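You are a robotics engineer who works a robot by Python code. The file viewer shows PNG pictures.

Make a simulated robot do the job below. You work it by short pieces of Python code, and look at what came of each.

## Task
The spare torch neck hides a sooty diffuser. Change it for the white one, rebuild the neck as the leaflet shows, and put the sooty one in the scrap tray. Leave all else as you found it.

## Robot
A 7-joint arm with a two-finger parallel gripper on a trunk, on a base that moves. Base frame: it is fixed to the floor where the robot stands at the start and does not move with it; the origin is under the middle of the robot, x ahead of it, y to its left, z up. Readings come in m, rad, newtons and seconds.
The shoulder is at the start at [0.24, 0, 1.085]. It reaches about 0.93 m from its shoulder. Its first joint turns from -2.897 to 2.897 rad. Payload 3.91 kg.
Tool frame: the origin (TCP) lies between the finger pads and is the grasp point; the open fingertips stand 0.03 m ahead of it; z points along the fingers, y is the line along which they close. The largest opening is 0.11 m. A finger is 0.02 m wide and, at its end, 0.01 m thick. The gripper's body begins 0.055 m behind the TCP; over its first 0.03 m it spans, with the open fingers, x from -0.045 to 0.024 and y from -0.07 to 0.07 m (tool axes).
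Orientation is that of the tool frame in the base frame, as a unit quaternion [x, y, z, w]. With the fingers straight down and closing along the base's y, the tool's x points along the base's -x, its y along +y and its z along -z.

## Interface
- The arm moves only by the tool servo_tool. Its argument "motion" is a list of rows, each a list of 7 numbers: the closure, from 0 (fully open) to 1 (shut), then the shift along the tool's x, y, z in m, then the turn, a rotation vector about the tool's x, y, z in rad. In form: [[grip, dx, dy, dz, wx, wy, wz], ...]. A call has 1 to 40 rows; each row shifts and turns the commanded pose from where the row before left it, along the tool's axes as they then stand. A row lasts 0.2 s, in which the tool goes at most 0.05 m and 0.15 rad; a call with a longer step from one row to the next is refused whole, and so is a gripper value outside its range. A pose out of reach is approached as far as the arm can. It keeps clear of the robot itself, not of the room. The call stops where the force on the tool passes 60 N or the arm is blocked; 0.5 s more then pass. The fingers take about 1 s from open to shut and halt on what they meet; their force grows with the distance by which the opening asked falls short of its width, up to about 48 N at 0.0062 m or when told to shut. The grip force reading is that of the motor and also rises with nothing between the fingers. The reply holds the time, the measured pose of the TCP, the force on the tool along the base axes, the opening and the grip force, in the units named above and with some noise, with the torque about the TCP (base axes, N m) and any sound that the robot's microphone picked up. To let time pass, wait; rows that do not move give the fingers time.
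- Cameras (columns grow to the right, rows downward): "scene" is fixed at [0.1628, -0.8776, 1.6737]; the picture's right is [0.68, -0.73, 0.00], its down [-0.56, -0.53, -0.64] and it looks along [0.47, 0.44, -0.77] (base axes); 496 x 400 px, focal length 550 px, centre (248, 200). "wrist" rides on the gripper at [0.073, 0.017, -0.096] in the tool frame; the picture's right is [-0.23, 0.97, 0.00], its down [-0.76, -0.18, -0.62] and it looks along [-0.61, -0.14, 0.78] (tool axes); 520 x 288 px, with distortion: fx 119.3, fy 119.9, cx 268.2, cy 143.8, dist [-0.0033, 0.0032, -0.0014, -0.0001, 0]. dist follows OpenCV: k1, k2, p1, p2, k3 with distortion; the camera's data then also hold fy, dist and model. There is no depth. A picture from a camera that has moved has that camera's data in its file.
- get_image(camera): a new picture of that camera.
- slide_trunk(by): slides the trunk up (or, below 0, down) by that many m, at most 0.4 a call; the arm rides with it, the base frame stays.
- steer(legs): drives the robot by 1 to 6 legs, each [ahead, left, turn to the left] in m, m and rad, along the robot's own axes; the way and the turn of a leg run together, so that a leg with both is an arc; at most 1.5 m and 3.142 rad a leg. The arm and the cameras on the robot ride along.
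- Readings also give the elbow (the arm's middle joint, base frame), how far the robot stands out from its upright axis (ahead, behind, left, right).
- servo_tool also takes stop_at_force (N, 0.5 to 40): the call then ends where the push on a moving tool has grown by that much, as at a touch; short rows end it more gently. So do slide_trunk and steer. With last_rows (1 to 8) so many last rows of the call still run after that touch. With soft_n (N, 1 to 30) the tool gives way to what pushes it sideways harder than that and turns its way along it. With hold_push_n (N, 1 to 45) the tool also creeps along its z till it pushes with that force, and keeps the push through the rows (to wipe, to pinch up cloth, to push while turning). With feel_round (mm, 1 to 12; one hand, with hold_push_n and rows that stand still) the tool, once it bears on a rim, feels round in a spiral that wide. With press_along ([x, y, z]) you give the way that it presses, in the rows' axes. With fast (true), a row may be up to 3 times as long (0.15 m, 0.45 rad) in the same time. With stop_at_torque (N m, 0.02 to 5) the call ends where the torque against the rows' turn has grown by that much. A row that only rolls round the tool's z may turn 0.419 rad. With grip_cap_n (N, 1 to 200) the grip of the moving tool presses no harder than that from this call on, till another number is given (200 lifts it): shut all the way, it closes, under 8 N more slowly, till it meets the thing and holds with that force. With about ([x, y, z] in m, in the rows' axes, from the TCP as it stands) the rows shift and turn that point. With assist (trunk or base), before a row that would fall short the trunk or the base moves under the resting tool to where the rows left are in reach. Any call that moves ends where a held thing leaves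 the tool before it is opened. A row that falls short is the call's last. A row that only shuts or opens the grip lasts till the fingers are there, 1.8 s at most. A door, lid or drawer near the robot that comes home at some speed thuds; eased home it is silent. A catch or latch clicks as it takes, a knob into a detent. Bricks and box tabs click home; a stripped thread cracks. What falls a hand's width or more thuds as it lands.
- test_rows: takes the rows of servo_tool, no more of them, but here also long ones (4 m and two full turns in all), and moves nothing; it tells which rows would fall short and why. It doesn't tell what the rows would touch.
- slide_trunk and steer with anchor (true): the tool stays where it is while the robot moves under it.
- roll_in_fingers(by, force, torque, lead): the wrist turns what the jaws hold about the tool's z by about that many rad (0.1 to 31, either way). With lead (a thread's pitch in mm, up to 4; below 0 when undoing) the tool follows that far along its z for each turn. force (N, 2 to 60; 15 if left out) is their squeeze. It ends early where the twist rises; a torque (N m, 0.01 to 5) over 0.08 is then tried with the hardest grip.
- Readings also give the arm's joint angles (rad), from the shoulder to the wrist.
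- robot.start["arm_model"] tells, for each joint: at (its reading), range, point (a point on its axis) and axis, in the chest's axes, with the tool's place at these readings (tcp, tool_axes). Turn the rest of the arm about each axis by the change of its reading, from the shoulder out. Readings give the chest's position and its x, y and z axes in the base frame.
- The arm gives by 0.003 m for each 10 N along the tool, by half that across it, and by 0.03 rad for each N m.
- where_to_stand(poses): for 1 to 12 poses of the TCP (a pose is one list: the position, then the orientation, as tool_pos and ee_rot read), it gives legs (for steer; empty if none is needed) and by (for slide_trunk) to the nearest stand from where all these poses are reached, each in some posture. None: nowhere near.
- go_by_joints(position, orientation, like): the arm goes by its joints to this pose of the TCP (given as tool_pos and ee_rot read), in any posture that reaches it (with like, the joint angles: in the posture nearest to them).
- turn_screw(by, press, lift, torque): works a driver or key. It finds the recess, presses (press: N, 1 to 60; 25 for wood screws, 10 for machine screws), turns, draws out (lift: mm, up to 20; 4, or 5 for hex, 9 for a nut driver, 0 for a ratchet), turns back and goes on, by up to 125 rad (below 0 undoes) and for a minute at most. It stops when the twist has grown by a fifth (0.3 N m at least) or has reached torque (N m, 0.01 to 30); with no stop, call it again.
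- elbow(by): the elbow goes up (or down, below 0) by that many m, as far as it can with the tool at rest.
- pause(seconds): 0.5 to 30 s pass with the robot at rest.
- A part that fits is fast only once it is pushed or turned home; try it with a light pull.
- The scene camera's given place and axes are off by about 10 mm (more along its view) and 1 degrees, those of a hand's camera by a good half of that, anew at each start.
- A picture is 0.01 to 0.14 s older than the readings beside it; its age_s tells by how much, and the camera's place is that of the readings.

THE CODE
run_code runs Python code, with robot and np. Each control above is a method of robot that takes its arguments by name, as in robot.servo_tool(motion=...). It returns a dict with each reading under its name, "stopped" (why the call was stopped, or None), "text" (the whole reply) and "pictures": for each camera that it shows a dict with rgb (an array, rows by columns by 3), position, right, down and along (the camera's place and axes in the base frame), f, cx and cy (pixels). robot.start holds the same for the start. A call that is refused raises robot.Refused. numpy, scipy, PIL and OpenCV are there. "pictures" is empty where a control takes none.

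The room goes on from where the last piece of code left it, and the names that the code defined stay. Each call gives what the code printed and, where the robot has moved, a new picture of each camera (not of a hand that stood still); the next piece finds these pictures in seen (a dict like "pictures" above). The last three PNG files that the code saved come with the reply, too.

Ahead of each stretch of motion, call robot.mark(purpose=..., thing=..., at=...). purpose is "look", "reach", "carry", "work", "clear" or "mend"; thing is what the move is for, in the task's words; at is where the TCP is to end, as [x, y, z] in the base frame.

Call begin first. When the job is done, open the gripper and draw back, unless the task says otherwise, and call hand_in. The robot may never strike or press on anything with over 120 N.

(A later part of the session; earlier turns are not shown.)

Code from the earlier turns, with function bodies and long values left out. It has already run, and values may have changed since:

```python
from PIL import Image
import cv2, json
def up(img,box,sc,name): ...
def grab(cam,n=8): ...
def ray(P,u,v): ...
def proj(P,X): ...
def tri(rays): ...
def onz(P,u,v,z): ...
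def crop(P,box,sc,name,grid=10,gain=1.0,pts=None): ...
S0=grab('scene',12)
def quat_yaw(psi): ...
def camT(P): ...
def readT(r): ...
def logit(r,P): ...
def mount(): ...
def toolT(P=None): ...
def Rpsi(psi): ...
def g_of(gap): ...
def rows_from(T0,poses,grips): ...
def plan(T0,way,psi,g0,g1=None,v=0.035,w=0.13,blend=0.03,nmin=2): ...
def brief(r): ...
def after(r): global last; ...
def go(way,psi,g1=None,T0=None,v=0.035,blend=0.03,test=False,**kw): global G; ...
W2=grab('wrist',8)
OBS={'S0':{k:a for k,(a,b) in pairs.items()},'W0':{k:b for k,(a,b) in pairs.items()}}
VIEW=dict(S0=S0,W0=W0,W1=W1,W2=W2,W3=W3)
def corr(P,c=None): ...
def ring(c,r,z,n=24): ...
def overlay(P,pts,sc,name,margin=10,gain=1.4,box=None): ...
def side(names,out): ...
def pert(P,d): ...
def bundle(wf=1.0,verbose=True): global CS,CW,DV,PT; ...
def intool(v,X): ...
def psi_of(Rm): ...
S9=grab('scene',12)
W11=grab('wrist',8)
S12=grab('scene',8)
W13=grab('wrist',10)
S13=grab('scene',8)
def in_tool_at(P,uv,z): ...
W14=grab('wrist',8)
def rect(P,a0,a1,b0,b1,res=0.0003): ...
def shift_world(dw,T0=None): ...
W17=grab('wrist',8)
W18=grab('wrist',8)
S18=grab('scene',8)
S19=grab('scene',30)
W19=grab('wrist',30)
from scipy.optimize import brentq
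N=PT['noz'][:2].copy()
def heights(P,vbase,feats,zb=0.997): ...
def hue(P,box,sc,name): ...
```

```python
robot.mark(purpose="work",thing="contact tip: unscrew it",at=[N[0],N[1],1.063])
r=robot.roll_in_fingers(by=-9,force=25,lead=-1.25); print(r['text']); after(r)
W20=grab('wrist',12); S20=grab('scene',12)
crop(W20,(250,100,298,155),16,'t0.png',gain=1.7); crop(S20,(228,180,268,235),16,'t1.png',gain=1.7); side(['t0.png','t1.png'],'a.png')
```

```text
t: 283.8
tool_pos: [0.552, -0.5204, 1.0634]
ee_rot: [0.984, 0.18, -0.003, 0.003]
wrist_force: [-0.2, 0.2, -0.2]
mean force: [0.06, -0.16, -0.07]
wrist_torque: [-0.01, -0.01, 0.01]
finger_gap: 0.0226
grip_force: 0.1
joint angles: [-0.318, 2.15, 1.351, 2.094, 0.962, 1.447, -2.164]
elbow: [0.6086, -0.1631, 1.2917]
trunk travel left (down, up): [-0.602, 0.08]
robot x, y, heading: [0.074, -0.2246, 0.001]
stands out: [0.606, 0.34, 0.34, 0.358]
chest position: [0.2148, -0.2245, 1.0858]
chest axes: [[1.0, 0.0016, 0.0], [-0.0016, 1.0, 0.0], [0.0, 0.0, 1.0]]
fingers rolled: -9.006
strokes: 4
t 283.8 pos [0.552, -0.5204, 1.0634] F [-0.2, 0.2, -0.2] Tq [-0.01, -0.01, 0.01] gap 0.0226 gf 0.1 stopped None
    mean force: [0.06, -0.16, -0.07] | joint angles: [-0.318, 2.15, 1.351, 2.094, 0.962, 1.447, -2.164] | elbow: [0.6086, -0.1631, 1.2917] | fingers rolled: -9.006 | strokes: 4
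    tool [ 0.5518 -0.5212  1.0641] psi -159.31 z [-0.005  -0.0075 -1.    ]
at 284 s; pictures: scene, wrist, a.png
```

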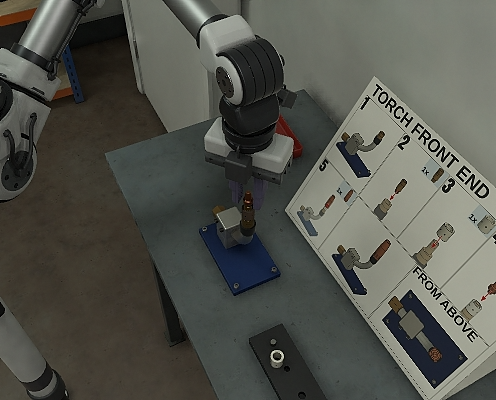

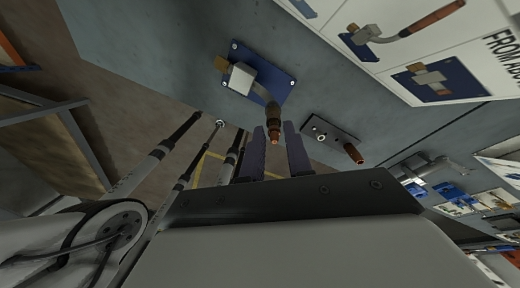

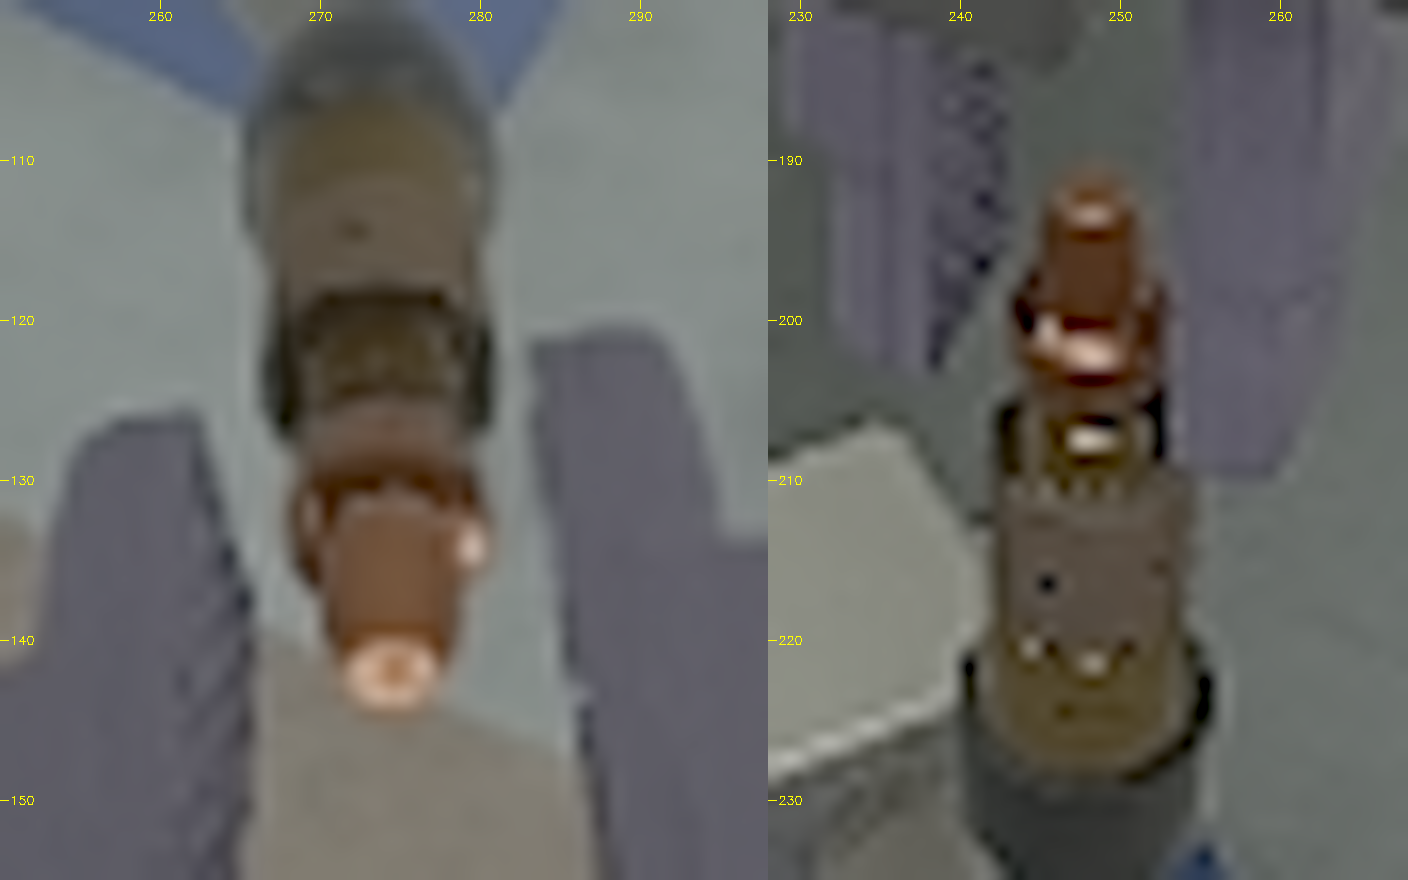

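```python
W20=grab('wrist',40); S20=grab('scene',40)
for i,P in enumerate([S18,S19,S20]): hue(P,(238,188,259,232),18,f't{i}.png')
hue(W20,(263,104,284,148),18,'t3.png')
side([f't{i}.png' for i in range(4)],'a.png')
crop(S20,(238,188,259,222),26,'t0.png',gain=2.2,grid=5); crop(W20,(263,110,284,144),26,'t1.png',gain=2.2,grid=5); side(['t0.png','t1.png'],'b.png')
print('W20',heights(W20,110.8,dict(inner=(0.0058,118.5),collarbot=(0.007,125.0),hole=(0,141.8))))
for nm,P in (('S18',S18),('S19',S19),('S20',S20)):
    a=P['f32'][202:213,246:250].mean(1); print(nm); print(np.round(a.T).astype(int)); print(np.round((a[:,1]-a[:,2])/(a[:,0]-a[:,2]),2))
a=W20['f32'][116:131,272:276].mean(1); print(np.round(a.T).astype(int)); print(np.round((a[:,1]-a[:,2])/(a[:,0]-a[:,2]),2))
```

```text
W20 (-0.0013, {'inner': 1.0122, 'collarbot': 1.0312, 'hole': 1.0543})
S18
[[ 50 112 134  43  34  33  36  30  36  32  32]
 [ 23  78  99  17  16  20  25  20  29  26  26]
 [  9  60  79   8   4   9  12   7  16  17  19]]
[0.34 0.35 0.36 0.25 0.4  0.45 0.54 0.6  0.63 0.59 0.52]
S19
[[95 93 36 41 36 82 35 36 42 41 44]
 [68 64 13 24 21 69 24 26 34 34 37]
 [56 48  0 12  6 50  5  9 19 24 30]]
[0.31 0.36 0.36 0.4  0.5  0.59 0.64 0.65 0.64 0.6  0.54]
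S20
[[124  26  33  34  16  95  26  29  36  44  47]
 [ 91   3  17  22   8  83  16  20  28  37  40]
 [ 73   0   7  12   1  65   0   5  15  27  32]]
[0.36 0.11 0.37 0.43 0.45 0.6  0.59 0.63 0.62 0.59 0.54]
[[48 41 16 18 22 26 32 29 27 49 53 55 42 30 34]
 [41 34 11 13 16 18 24 21 18 37 37 37 24 14 17]
 [31 26  5  6  7  7 12 11 10 29 27 27 13  4  8]]
[0.57 0.56 0.56 0.57 0.59 0.59 0.6  0.57 0.49 0.41 0.38 0.38 0.38 0.38 0.37]
at 284 s; pictures: a.png, b.png
```

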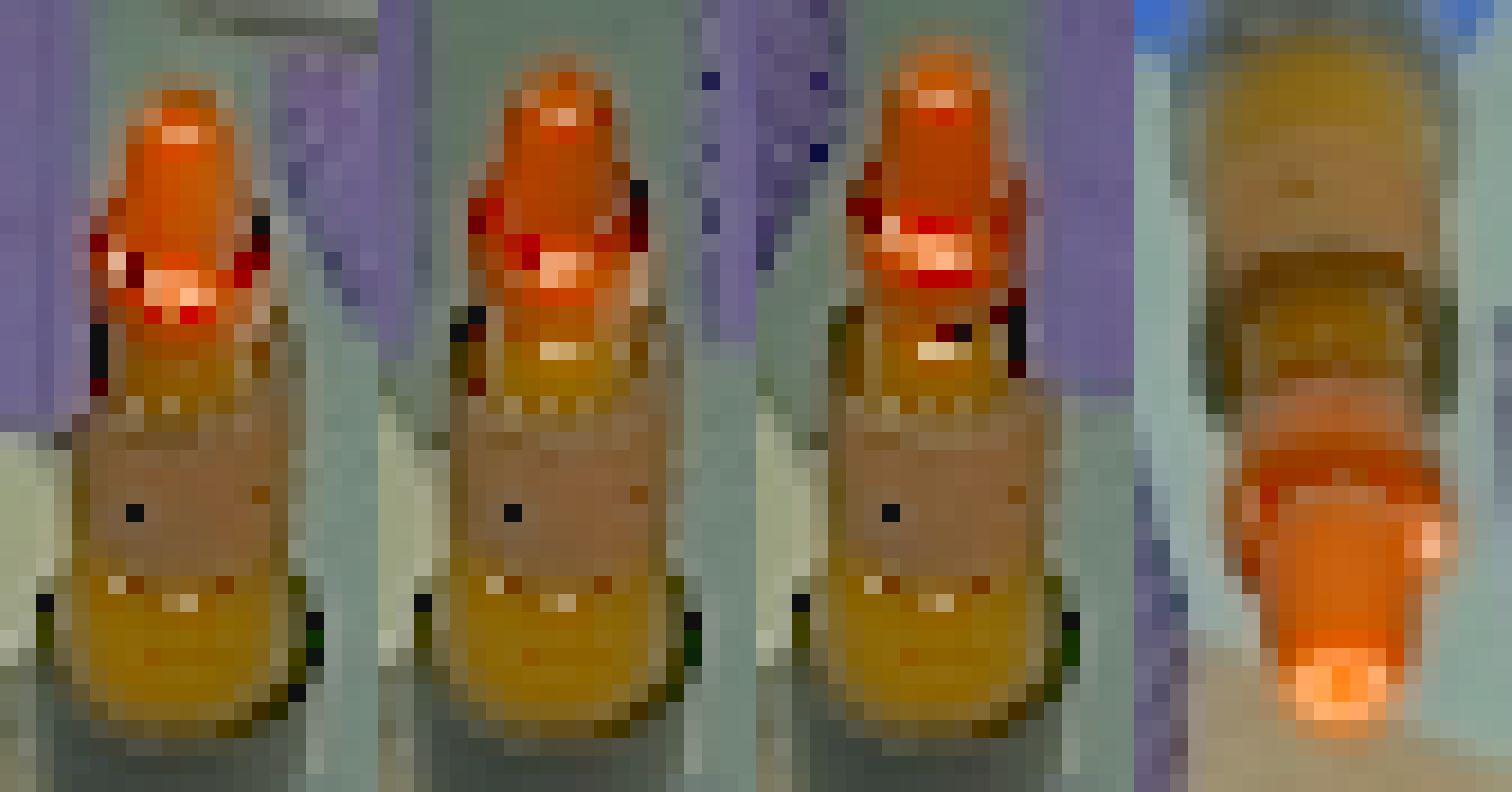

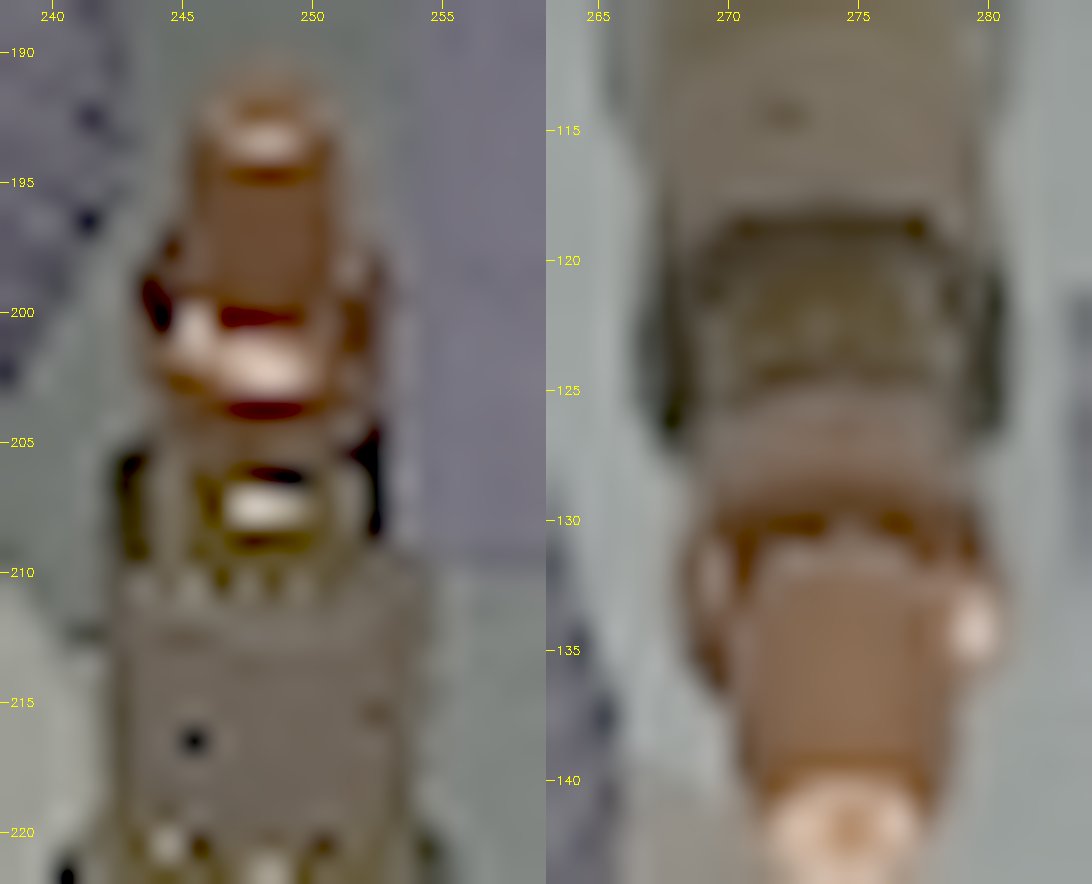

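```python
r=robot.roll_in_fingers(by=-13,force=25,lead=-1.25); print(r['text']); after(r)
W21=grab('wrist',20); S21=grab('scene',20)
crop(W21,(250,100,298,155),16,'t0.png',gain=1.9); crop(S21,(228,180,268,235),16,'t1.png',gain=1.9); side(['t0.png','t1.png'],'a.png')
```

```text
t: 300.1
tool_pos: [0.5515, -0.522, 1.0693]
ee_rot: [0.938, 0.347, -0.003, 0.001]
wrist_force: [0.1, -0.5, -0.8]
wrist_torque: [0.0, -0.02, -0.02]
finger_gap: 0.0138
grip_force: 23.3
joint angles: [-0.297, 2.077, 1.304, 2.084, 1.002, 1.527, -2.553]
elbow: [0.6214, -0.1674, 1.2692]
trunk travel left (down, up): [-0.602, 0.08]
robot x, y, heading: [0.074, -0.2246, 0.001]
stands out: [0.621, 0.34, 0.34, 0.356]
chest position: [0.2145, -0.225, 1.0844]
chest axes: [[1.0, 0.0016, 0.0], [-0.0016, 1.0, 0.0], [0.0, 0.0, 1.0]]
fingers rolled: -3.491
strokes: 2
stopped: it has come off its thread and is still held
t 300.1 pos [0.5515, -0.522, 1.0693] F [0.1, -0.5, -0.8] Tq [0.0, -0.02, -0.02] gap 0.0138 gf 23.3 stopped it has come off its thread and is still held
    joint angles: [-0.297, 2.077, 1.304, 2.084, 1.002, 1.527, -2.553] | elbow: [0.6214, -0.1674, 1.2692] | fingers rolled: -3.491 | strokes: 2 | stopped: it has come off its thread and is still held
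    tool [ 0.5521 -0.5213  1.0687] psi -139.38 z [-0.006  -0.0045 -1.    ]
at 300 s; pictures: scene, wrist, a.png
```

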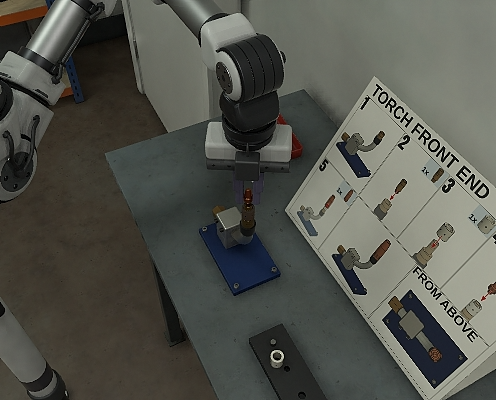

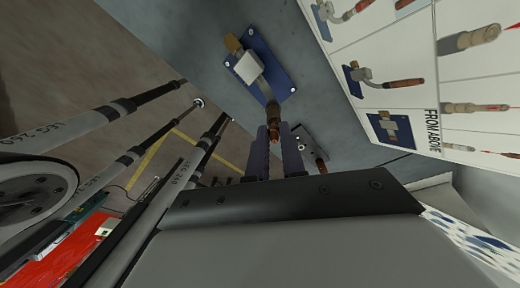

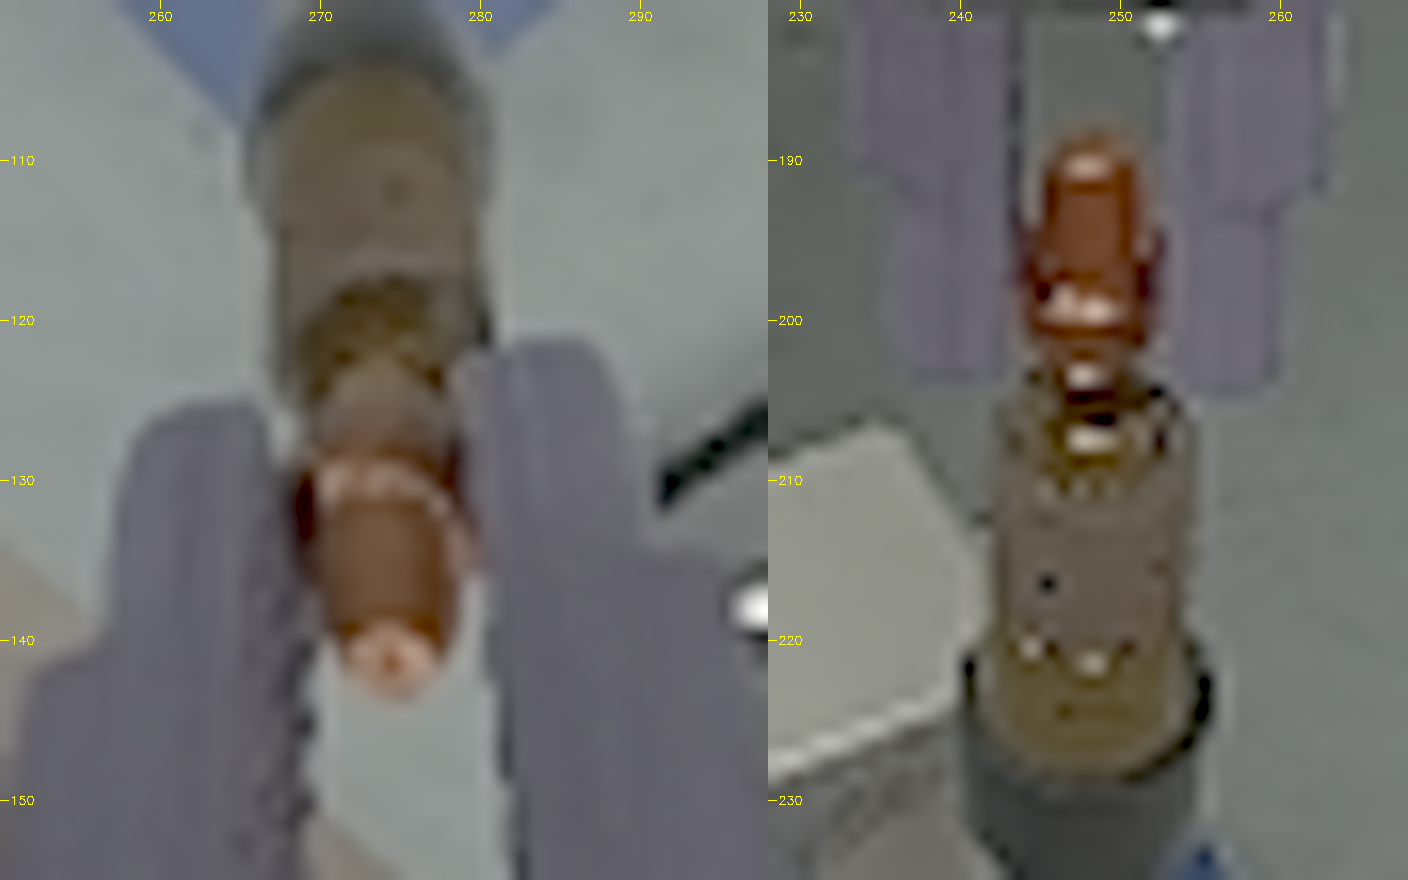

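```python
G=1.0
TIP_OUT=toolT()
H1=PT['hole1'].copy(); WH=PT['white'].copy(); print(H1,WH,np.degrees(np.arctan2(*(WH-H1)[[1,0]])))
p=TIP_OUT[:3,3]
way=[[p[0],p[1],1.10],[0.50,-0.62,1.07],[H1[0],H1[1]-0.004,0.97],[H1[0],H1[1],0.925]]
go(way,97,test=True)
robot.mark(purpose="carry",thing="contact tip: park it in the holder's small hole",at=[H1[0],H1[1],0.893])
go([[p[0],p[1],1.088]],-141,v=0.01)
go(way[0:],97,blend=0.04)
W22=grab('wrist',16); S22=grab('scene',20)
crop(W22,(245,85,305,160),12,'t0.png',gain=1.7); crop(S22,(232,188,264,243),16,'t1.png',gain=1.9); side(['t0.png','t1.png'],'a.png')
crop(S22,(255,320,320,395),12,'b.png',gain=1.7)
```

```text
[ 0.4568 -0.6947  0.862 ] [ 0.4545 -0.6755  0.8819] 96.94664316576579
every row is in reach
t 301.3 pos [0.5517, -0.5222, 1.0877] F [-0.8, -0.4, 0.2] Tq [0.02, 0.0, -0.01] gap 0.0134 gf 48.1 stopped None
    joint angles: [-0.25, 1.97, 1.215, 2.058, 1.052, 1.672, -2.59] | elbow: [0.6406, -0.1766, 1.2403] | joints allow a turn about the tool's z of: [5.76, -0.524]
    tool [ 0.5516 -0.5209  1.0867] psi -140.83 z [ 0.0029 -0.0001 -1.    ]
t 305.5 pos [0.4569, -0.6966, 0.9277] F [0.2, -0.2, 0.2] Tq [0.0, 0.01, 0.01] gap 0.0134 gf 48.8 stopped None
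    joint angles: [0.361, 1.625, 1.504, 1.831, 1.497, 1.62, -0.745] | elbow: [0.6378, -0.3838, 1.1098] | joints allow a turn about the tool's z of: [3.665, -2.269]
    tool [ 0.4557 -0.696   0.9277] psi 96.88 z [-0.0032  0.0016 -1.    ]
at 306 s; pictures: scene, wrist, a.png, b.png
```

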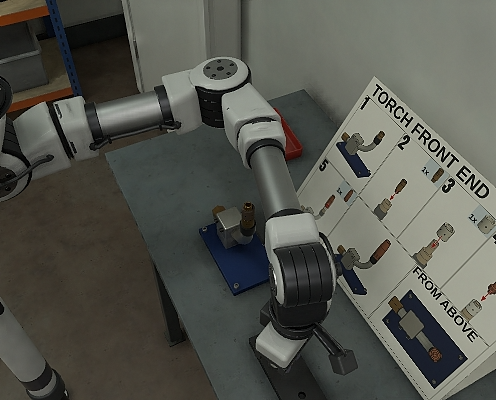

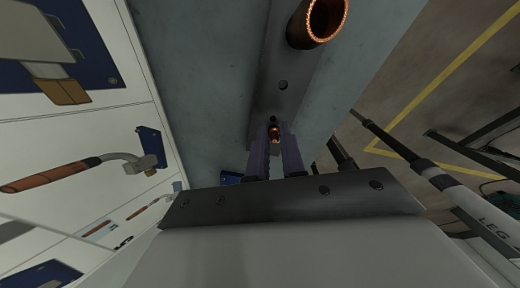

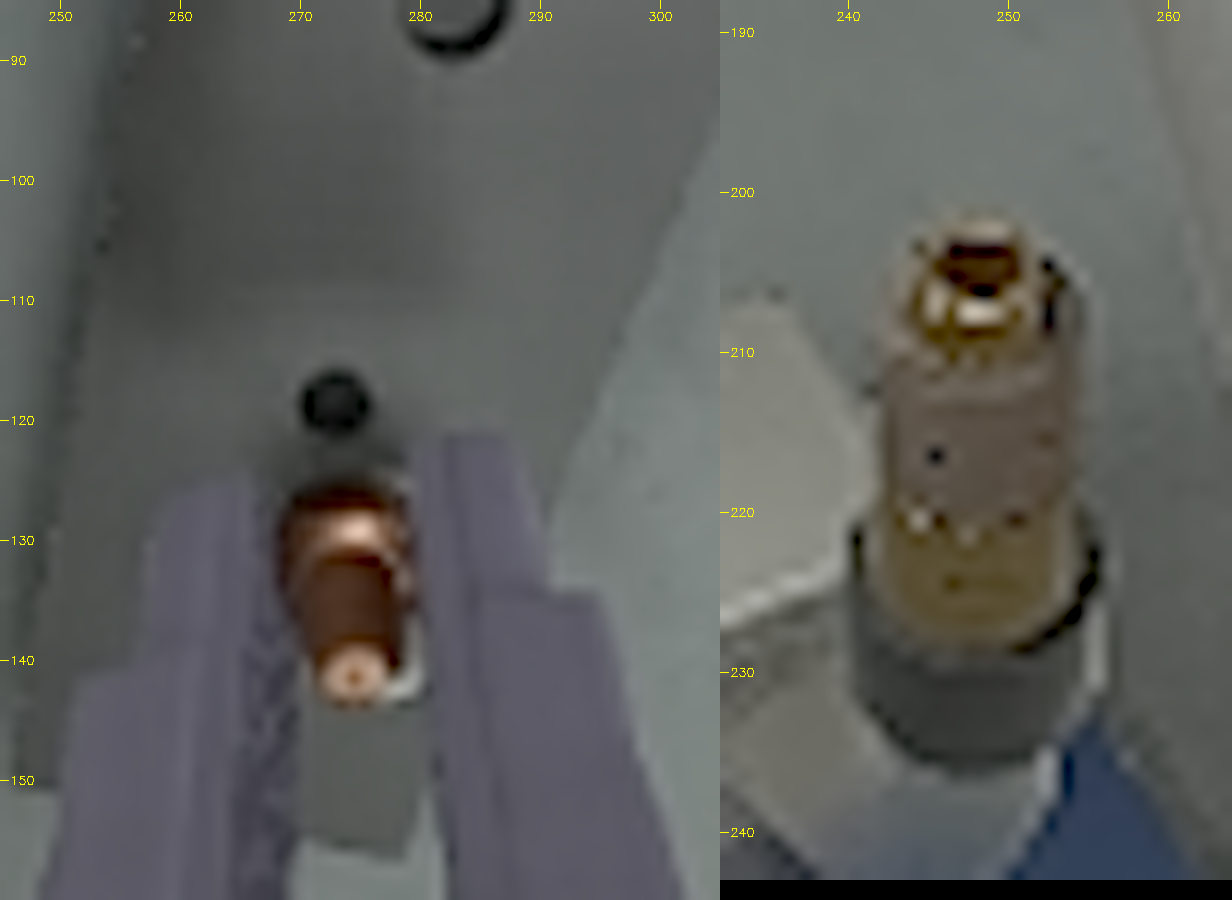

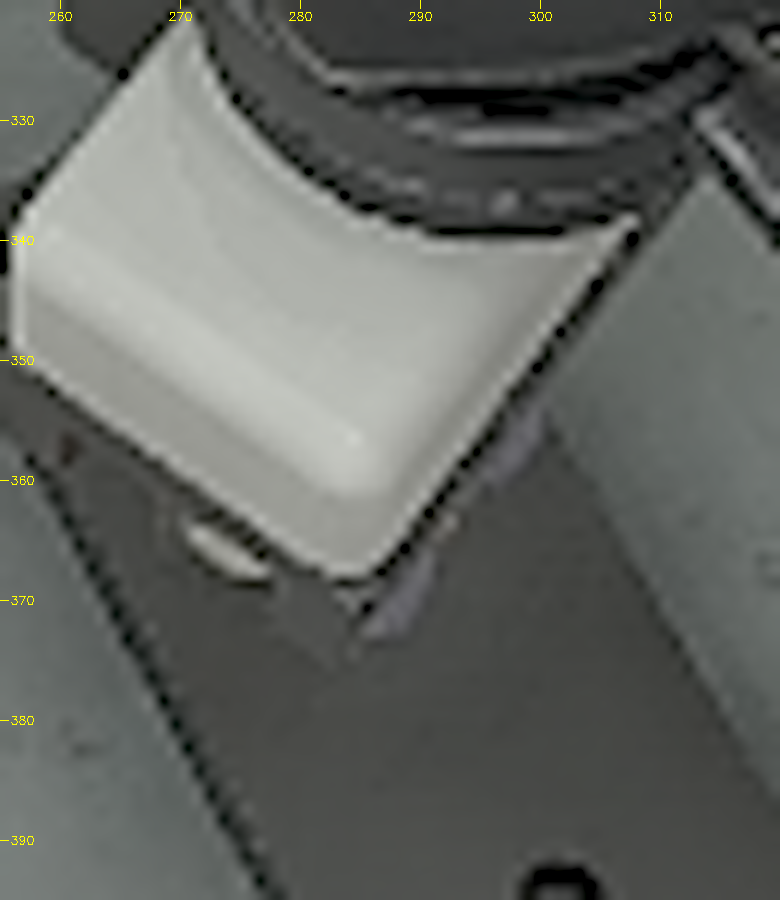

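```python
r=robot.elbow(by=0.10); after(r)
W23=grab('wrist',16)
crop(W23,(255,75,300,150),14,'a.png',gain=1.7,grid=5)
def centroid(P,uv,rad,dark=True):
    x0,y0=int(uv[0]-rad),int(uv[1]-rad); a=P['f32'][y0:y0+2*rad+1,x0:x0+2*rad+1].mean(2)
    yy,xx=np.mgrid[y0:y0+2*rad+1,x0:x0+2*rad+1]+0.5
    b=np.median(np.r_[a[0],a[-1],a[:,0],a[:,-1]]); w=(b-a) if dark else (a-b); w=np.clip(w/w.max(),0.3,0.7)-0.3
    return np.array([(w*xx).sum(),(w*yy).sum()])/w.sum(), np.sqrt((w/0.4).sum()/np.pi)
def tool_pt_at_z(P,uv,zt):
    Tt=toolT(P); o,d=ray(corr(P),*uv); o=Tt[:3,:3].T@(o-Tt[:3,3]); d=Tt[:3,:3].T@d; return o+d*(zt-o[2])/d[2]
for P in (W22,W23):
    c,rr=centroid(P,(273,118),4); print(c,rr,in_tool_at(P,c,0.861))
print('tip top',[tool_pt_at_z(W22,(274.4,141.4),z) for z in (0.007,0.009,0.011)])
```

```text
t 306.7 pos [0.457, -0.697, 0.9274] F [-0.5, 1.0, -0.5] Tq [0.01, 0.02, 0.0] gap 0.0134 gf 48.2 stopped None
    joint angles: [0.375, 1.911, 1.728, 1.829, 1.269, 1.34, -0.691] | elbow: [0.62, -0.3812, 1.2051]
    tool [ 0.4559 -0.6964  0.9274] psi 96.96 z [-0.0036  0.002  -1.    ]
[273.1665 119.495 ] 3.3914022 [-0.0041 -0.0011  0.0667]
[273.265  119.7874] 3.3579395 [-0.0044 -0.001   0.0664]
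tip top [array([0.0012, 0.0003, 0.007 ]), array([-0.0003,  0.    ,  0.009 ]), array([-0.0017, -0.0002,  0.011 ])]
at 307 s; pictures: scene, wrist, a.png
```

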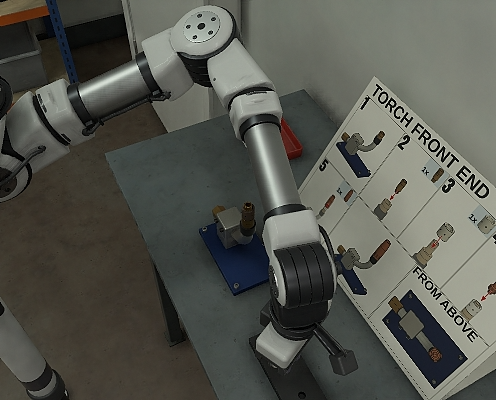

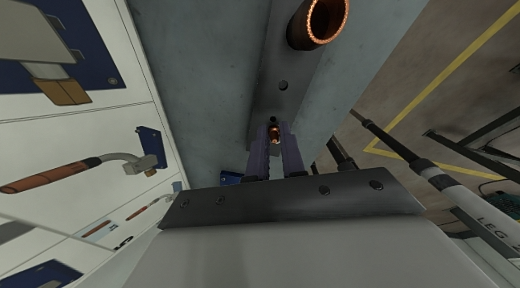

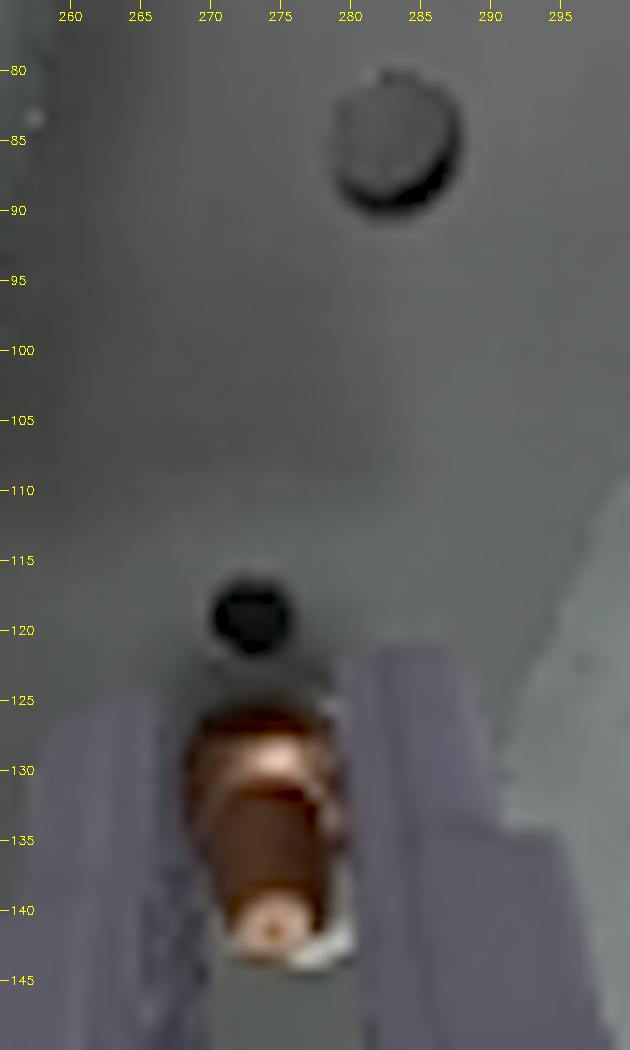

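```python
a=in_tool_at(W23,(273.0,118.9),0.861); b=in_tool_at(W23,(283.1,85.2),0.861); print(a,b,np.linalg.norm(a-b),np.linalg.norm(PT['hole1']-PT['hole2']))
Tt=toolT(W23); Hh=onz(corr(W23),273.0,118.9,0.861); print(Hh)
tgt=Hh[:2]+Tt[:2,0]*0.0003
go([[tgt[0],tgt[1],0.915],[tgt[0],tgt[1],0.906]],97,v=0.008,blend=0.005)
W24=grab('wrist',16)
crop(W24,(255,80,300,150),14,'a.png',gain=2.0,grid=5)
```

```text
[-0.003  -0.0011  0.0664] [0.0381 0.0194 0.0664] 0.04588433550291097 0.04476871478442103
[ 0.4564 -0.6932  0.861 ]
t 308.0 pos [0.4567, -0.6924, 0.9059] F [-0.5, -0.1, -0.5] Tq [0.0, -0.02, -0.02] gap 0.0134 gf 47.4 stopped None
    joint angles: [0.374, 1.89, 1.759, 1.852, 1.311, 1.307, -0.712] | elbow: [0.6234, -0.3807, 1.196] | joints allow a turn about the tool's z of: [3.665, -2.269]
    tool [ 0.4562 -0.6922  0.9054] psi 96.97 z [ 0.0013 -0.0043 -1.    ]
at 308 s; pictures: scene, wrist, a.png
```

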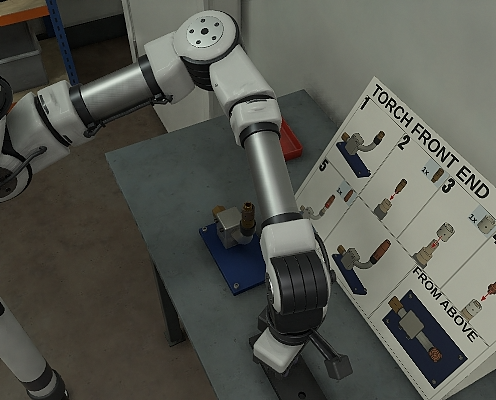

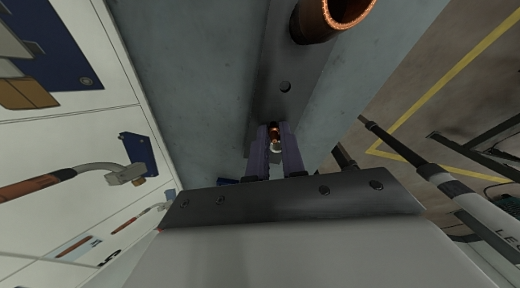

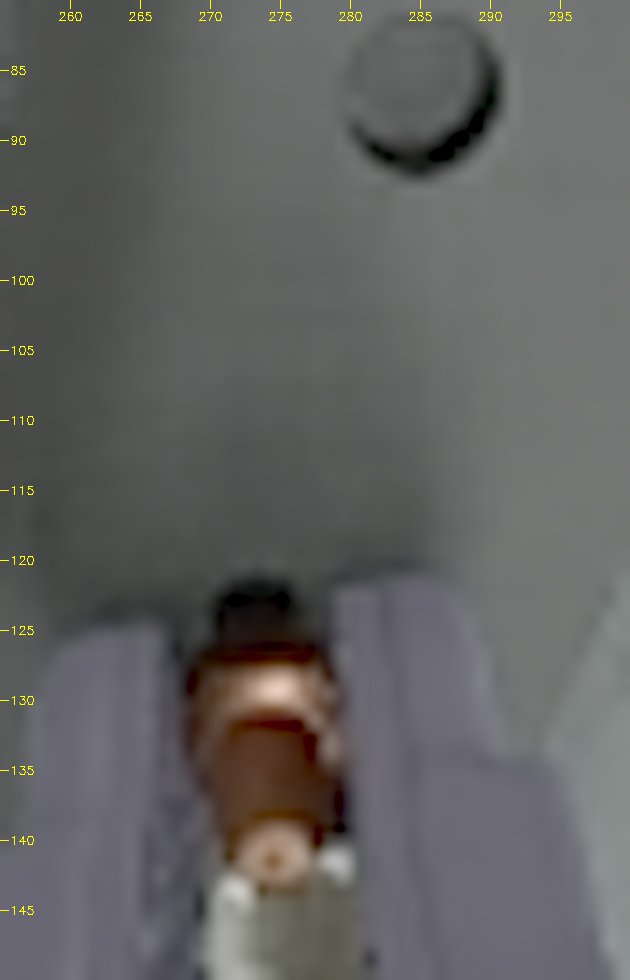

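```python
a=in_tool_at(W24,(273.3,124.2),0.861); b=in_tool_at(W24,(285.1,86.8),0.861); print(a,b,np.linalg.norm(a-b))
dx,dy=float(np.clip(a[0]+0.0003,-0.001,0.001)),float(np.clip(a[1],-0.001,0.001))
r=robot.servo_tool(motion=[[1,dx,dy,0.002,0,0,0]]+[[1,0,0,0.002,0,0,0]]*7,stop_at_force=2.5); after(r)
W25=grab('wrist',10)
crop(W25,(255,95,300,165),14,'a.png',gain=2.0,grid=5)
```

```text
[ 0.0006 -0.0003  0.0444] [0.0412 0.0202 0.0446] 0.04551234783212422
t 309.9 pos [0.4574, -0.6943, 0.8972] F [0.5, -0.1, 0.7] Tq [0.01, -0.03, -0.02] gap 0.0134 gf 48.5 stopped stopped in row 7: the force on the tool changed by as much as was asked; the commanded pose now lies on the row's line, as far along as the tool got
    joint angles: [0.38, 1.876, 1.775, 1.847, 1.325, 1.297, -0.712] | elbow: [0.6229, -0.3851, 1.1879] | joints allow a turn about the tool's z of: [3.665, -2.269] | stopped in row 7: the force on the tool changed by as much as was asked; the commanded pose now lies on the row's line, as far along as the tool got
    tool [ 0.4582 -0.6942  0.8975] psi 96.98 z [ 0.0016 -0.0032 -1.    ]
at 310 s; pictures: scene, wrist, a.png
```

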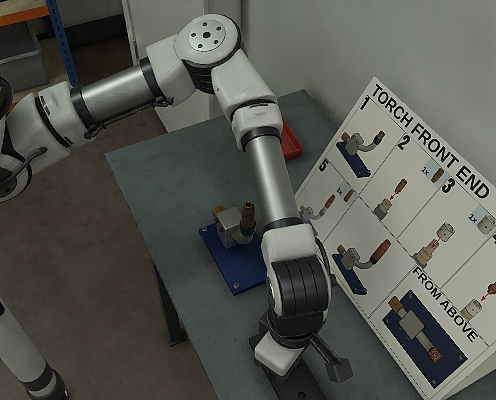

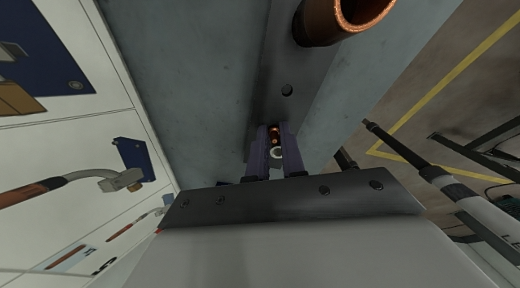

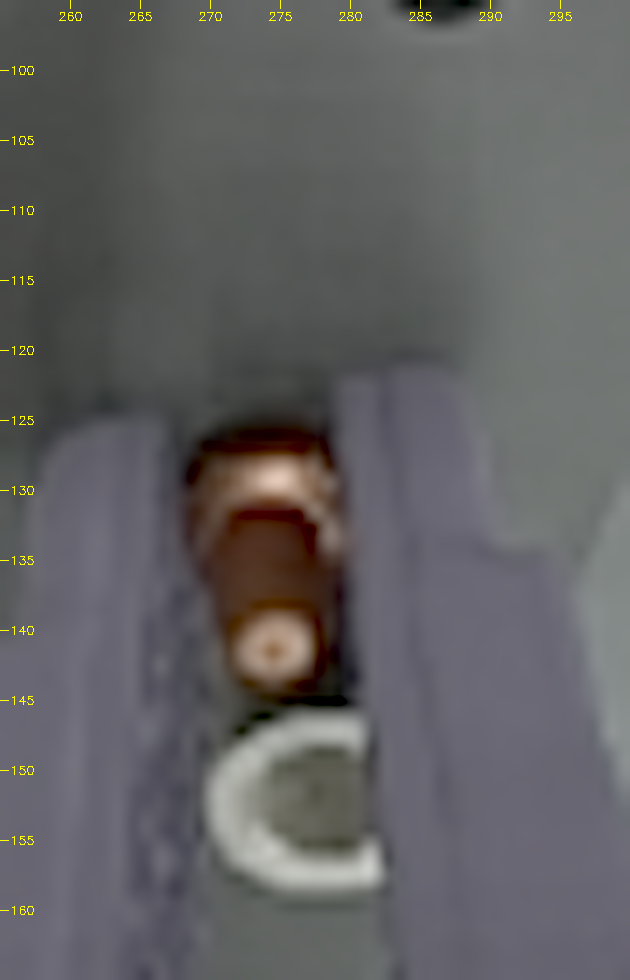

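```python
for i,P in enumerate([W23,W24,W25]): crop(P,(272,72,300,102),18,f't{i}.png',gain=1.6,grid=5)
side([f't{i}.png' for i in range(3)],'a.png')
for P in (W23,W24,W25): print(proj(corr(P),np.array([onz(corr(W24),285.1,86.8,0.861),onz(corr(W24),273.3,124.2,0.861)])).ravel())
```

```text
[282.9656  85.8328 272.8468 119.0851]
[285.1  86.8 273.3 124.2]
[287.8975  90.6267 275.1503 128.614 ]
at 310 s; pictures: a.png
```

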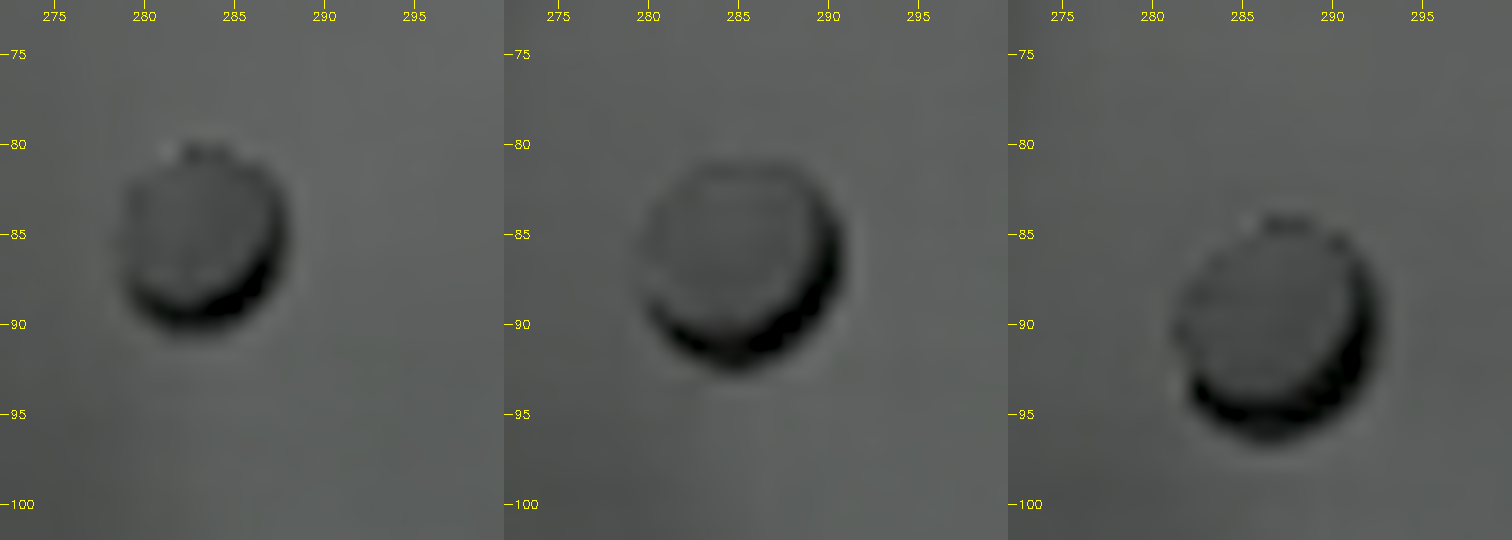

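```python
print(in_tool_at(W25,(274.2,128.3),0.861))
r=robot.servo_tool(motion=[[1,0,0,0,0,0,0]]*4,hold_push_n=4,feel_round=2.5); after(r)
W26=grab('wrist',10)
crop(W26,(255,80,300,165),12,'a.png',gain=2.0,grid=5)
```

```text
[-0.0009  0.0003  0.0365]
t 315.0 pos [0.4582, -0.6948, 0.8981] F [-0.8, -0.3, -0.3] Tq [-0.04, 0.05, 0.01] gap 0.0134 gf 47.8 stopped stopped in row 4: it sank and bears again, or is held from two sides; the commanded pose is now the measured one
    mean force: [-0.28, -0.52, 3.74] | joint angles: [0.382, 1.873, 1.773, 1.838, 1.318, 1.302, -0.703] | elbow: [0.622, -0.3879, 1.1902] | joints allow a turn about the tool's z of: [3.665, -2.443] | the tool went since the first touch: [0.0006, -0.001, 0.0001] | stopped in row 4: it sank and bears again, or is held from two sides; the commanded pose is now the measured one
    tool [ 0.458  -0.6963  0.8975] psi 96.98 z [-0.0041  0.0029 -1.    ]
at 315 s; pictures: scene, wrist, a.png
```

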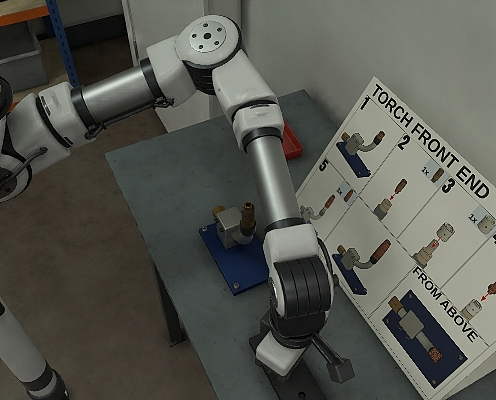

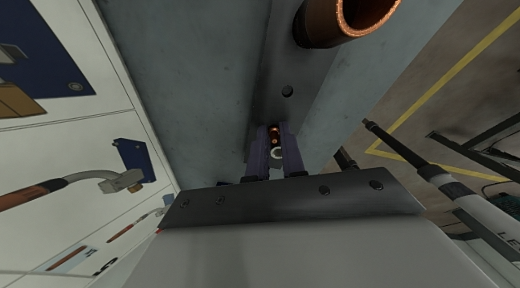

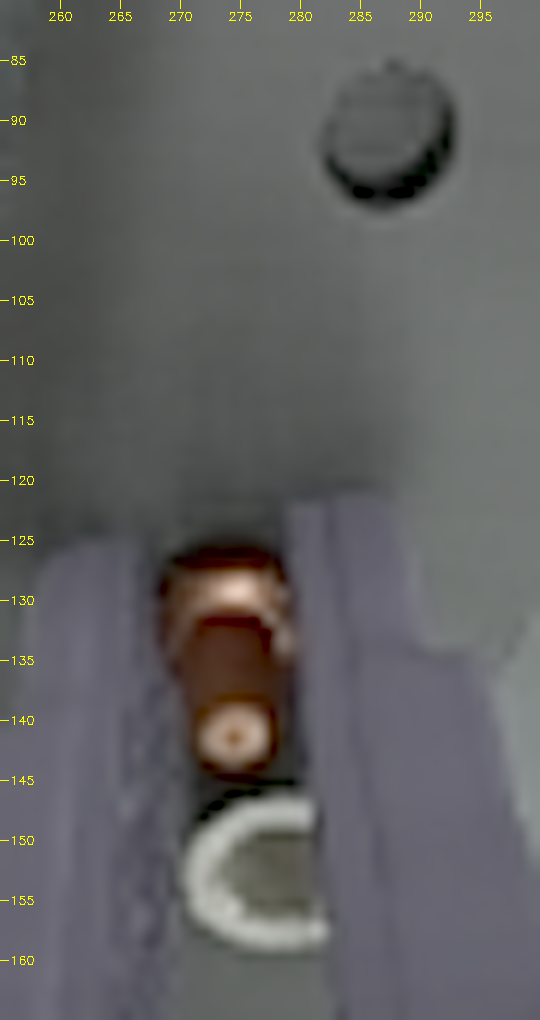

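```python
TIP_PARK=toolT()
robot.mark(purpose="clear",thing="contact tip",at=[H1[0],H1[1],0.95])
G=g_of(0.024)
r=robot.servo_tool(motion=[[G,0,0,0,0,0,0]]); after(r)
W27=grab('wrist',10)
crop(W27,(255,80,300,165),12,'a.png',gain=2.0,grid=5)
```

```text
t 315.8 pos [0.4587, -0.6966, 0.8954] F [0.7, -0.4, 0.6] Tq [0.0, -0.07, 0.02] gap 0.0244 gf 0.1 stopped None
    mean force: [-0.41, 0.94, 1.22] | joint angles: [0.384, 1.871, 1.775, 1.834, 1.319, 1.302, -0.702] | elbow: [0.6238, -0.3853, 1.1856] | joints allow a turn about the tool's z of: [3.665, -2.443]
    tool [ 0.4587 -0.6962  0.8952] psi 96.99 z [-0.0023  0.0011 -1.    ]
at 316 s; pictures: scene, wrist, a.png
```

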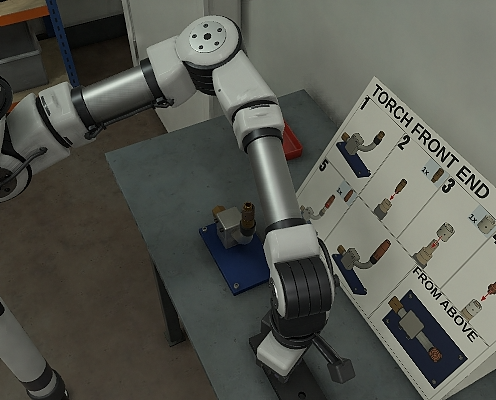

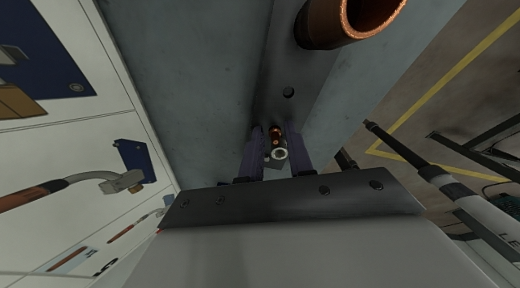

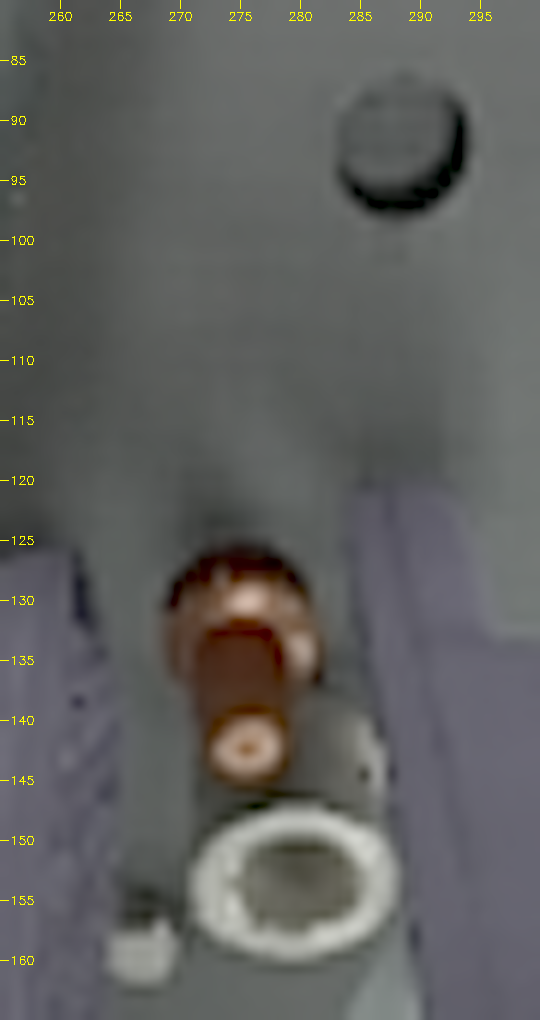

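```python
p=toolT()[:3,3]
robot.mark(purpose="reach",thing="sooty diffuser",at=[N[0],N[1],1.035])
go([[p[0],p[1],0.96],[0.505,-0.61,1.085],[N[0]-0.003,N[1]-0.006,1.085],[N[0],N[1],1.07]],70,g1=g_of(0.032),blend=0.035)
W28=grab('wrist',16); S28=grab('scene',16)
m=np.vstack([ring(N,0.0055,1.0245,12),ring(N,0.0098,1.017),ring(N,0.0098,0.997)])
overlay(W28,m,16,'t0.png',box=(250,92,298,147),gain=1.8); overlay(S28,m,16,'t1.png',box=(232,188,264,243),gain=1.8); side(['t0.png','t1.png'],'a.png')
crop(S28,(260,330,305,385),14,'b.png',gain=1.7,grid=5)
```

```text
t 318.7 pos [0.5504, -0.5186, 1.0717] F [0.8, -0.3, 0.6] Tq [0.02, 0.01, 0.02] gap 0.0315 gf 0.0 stopped None
    joint angles: [-0.213, 1.848, 1.185, 2.089, 1.133, 1.752, -0.049] | elbow: [0.6567, -0.1808, 1.1972] | joints allow a turn about the tool's z of: [3.142, -3.142]
    tool [ 0.5489 -0.5187  1.0711] psi 69.93 z [-0.0008  0.0027 -1.    ]
at 319 s; pictures: scene, wrist, a.png, b.png
```

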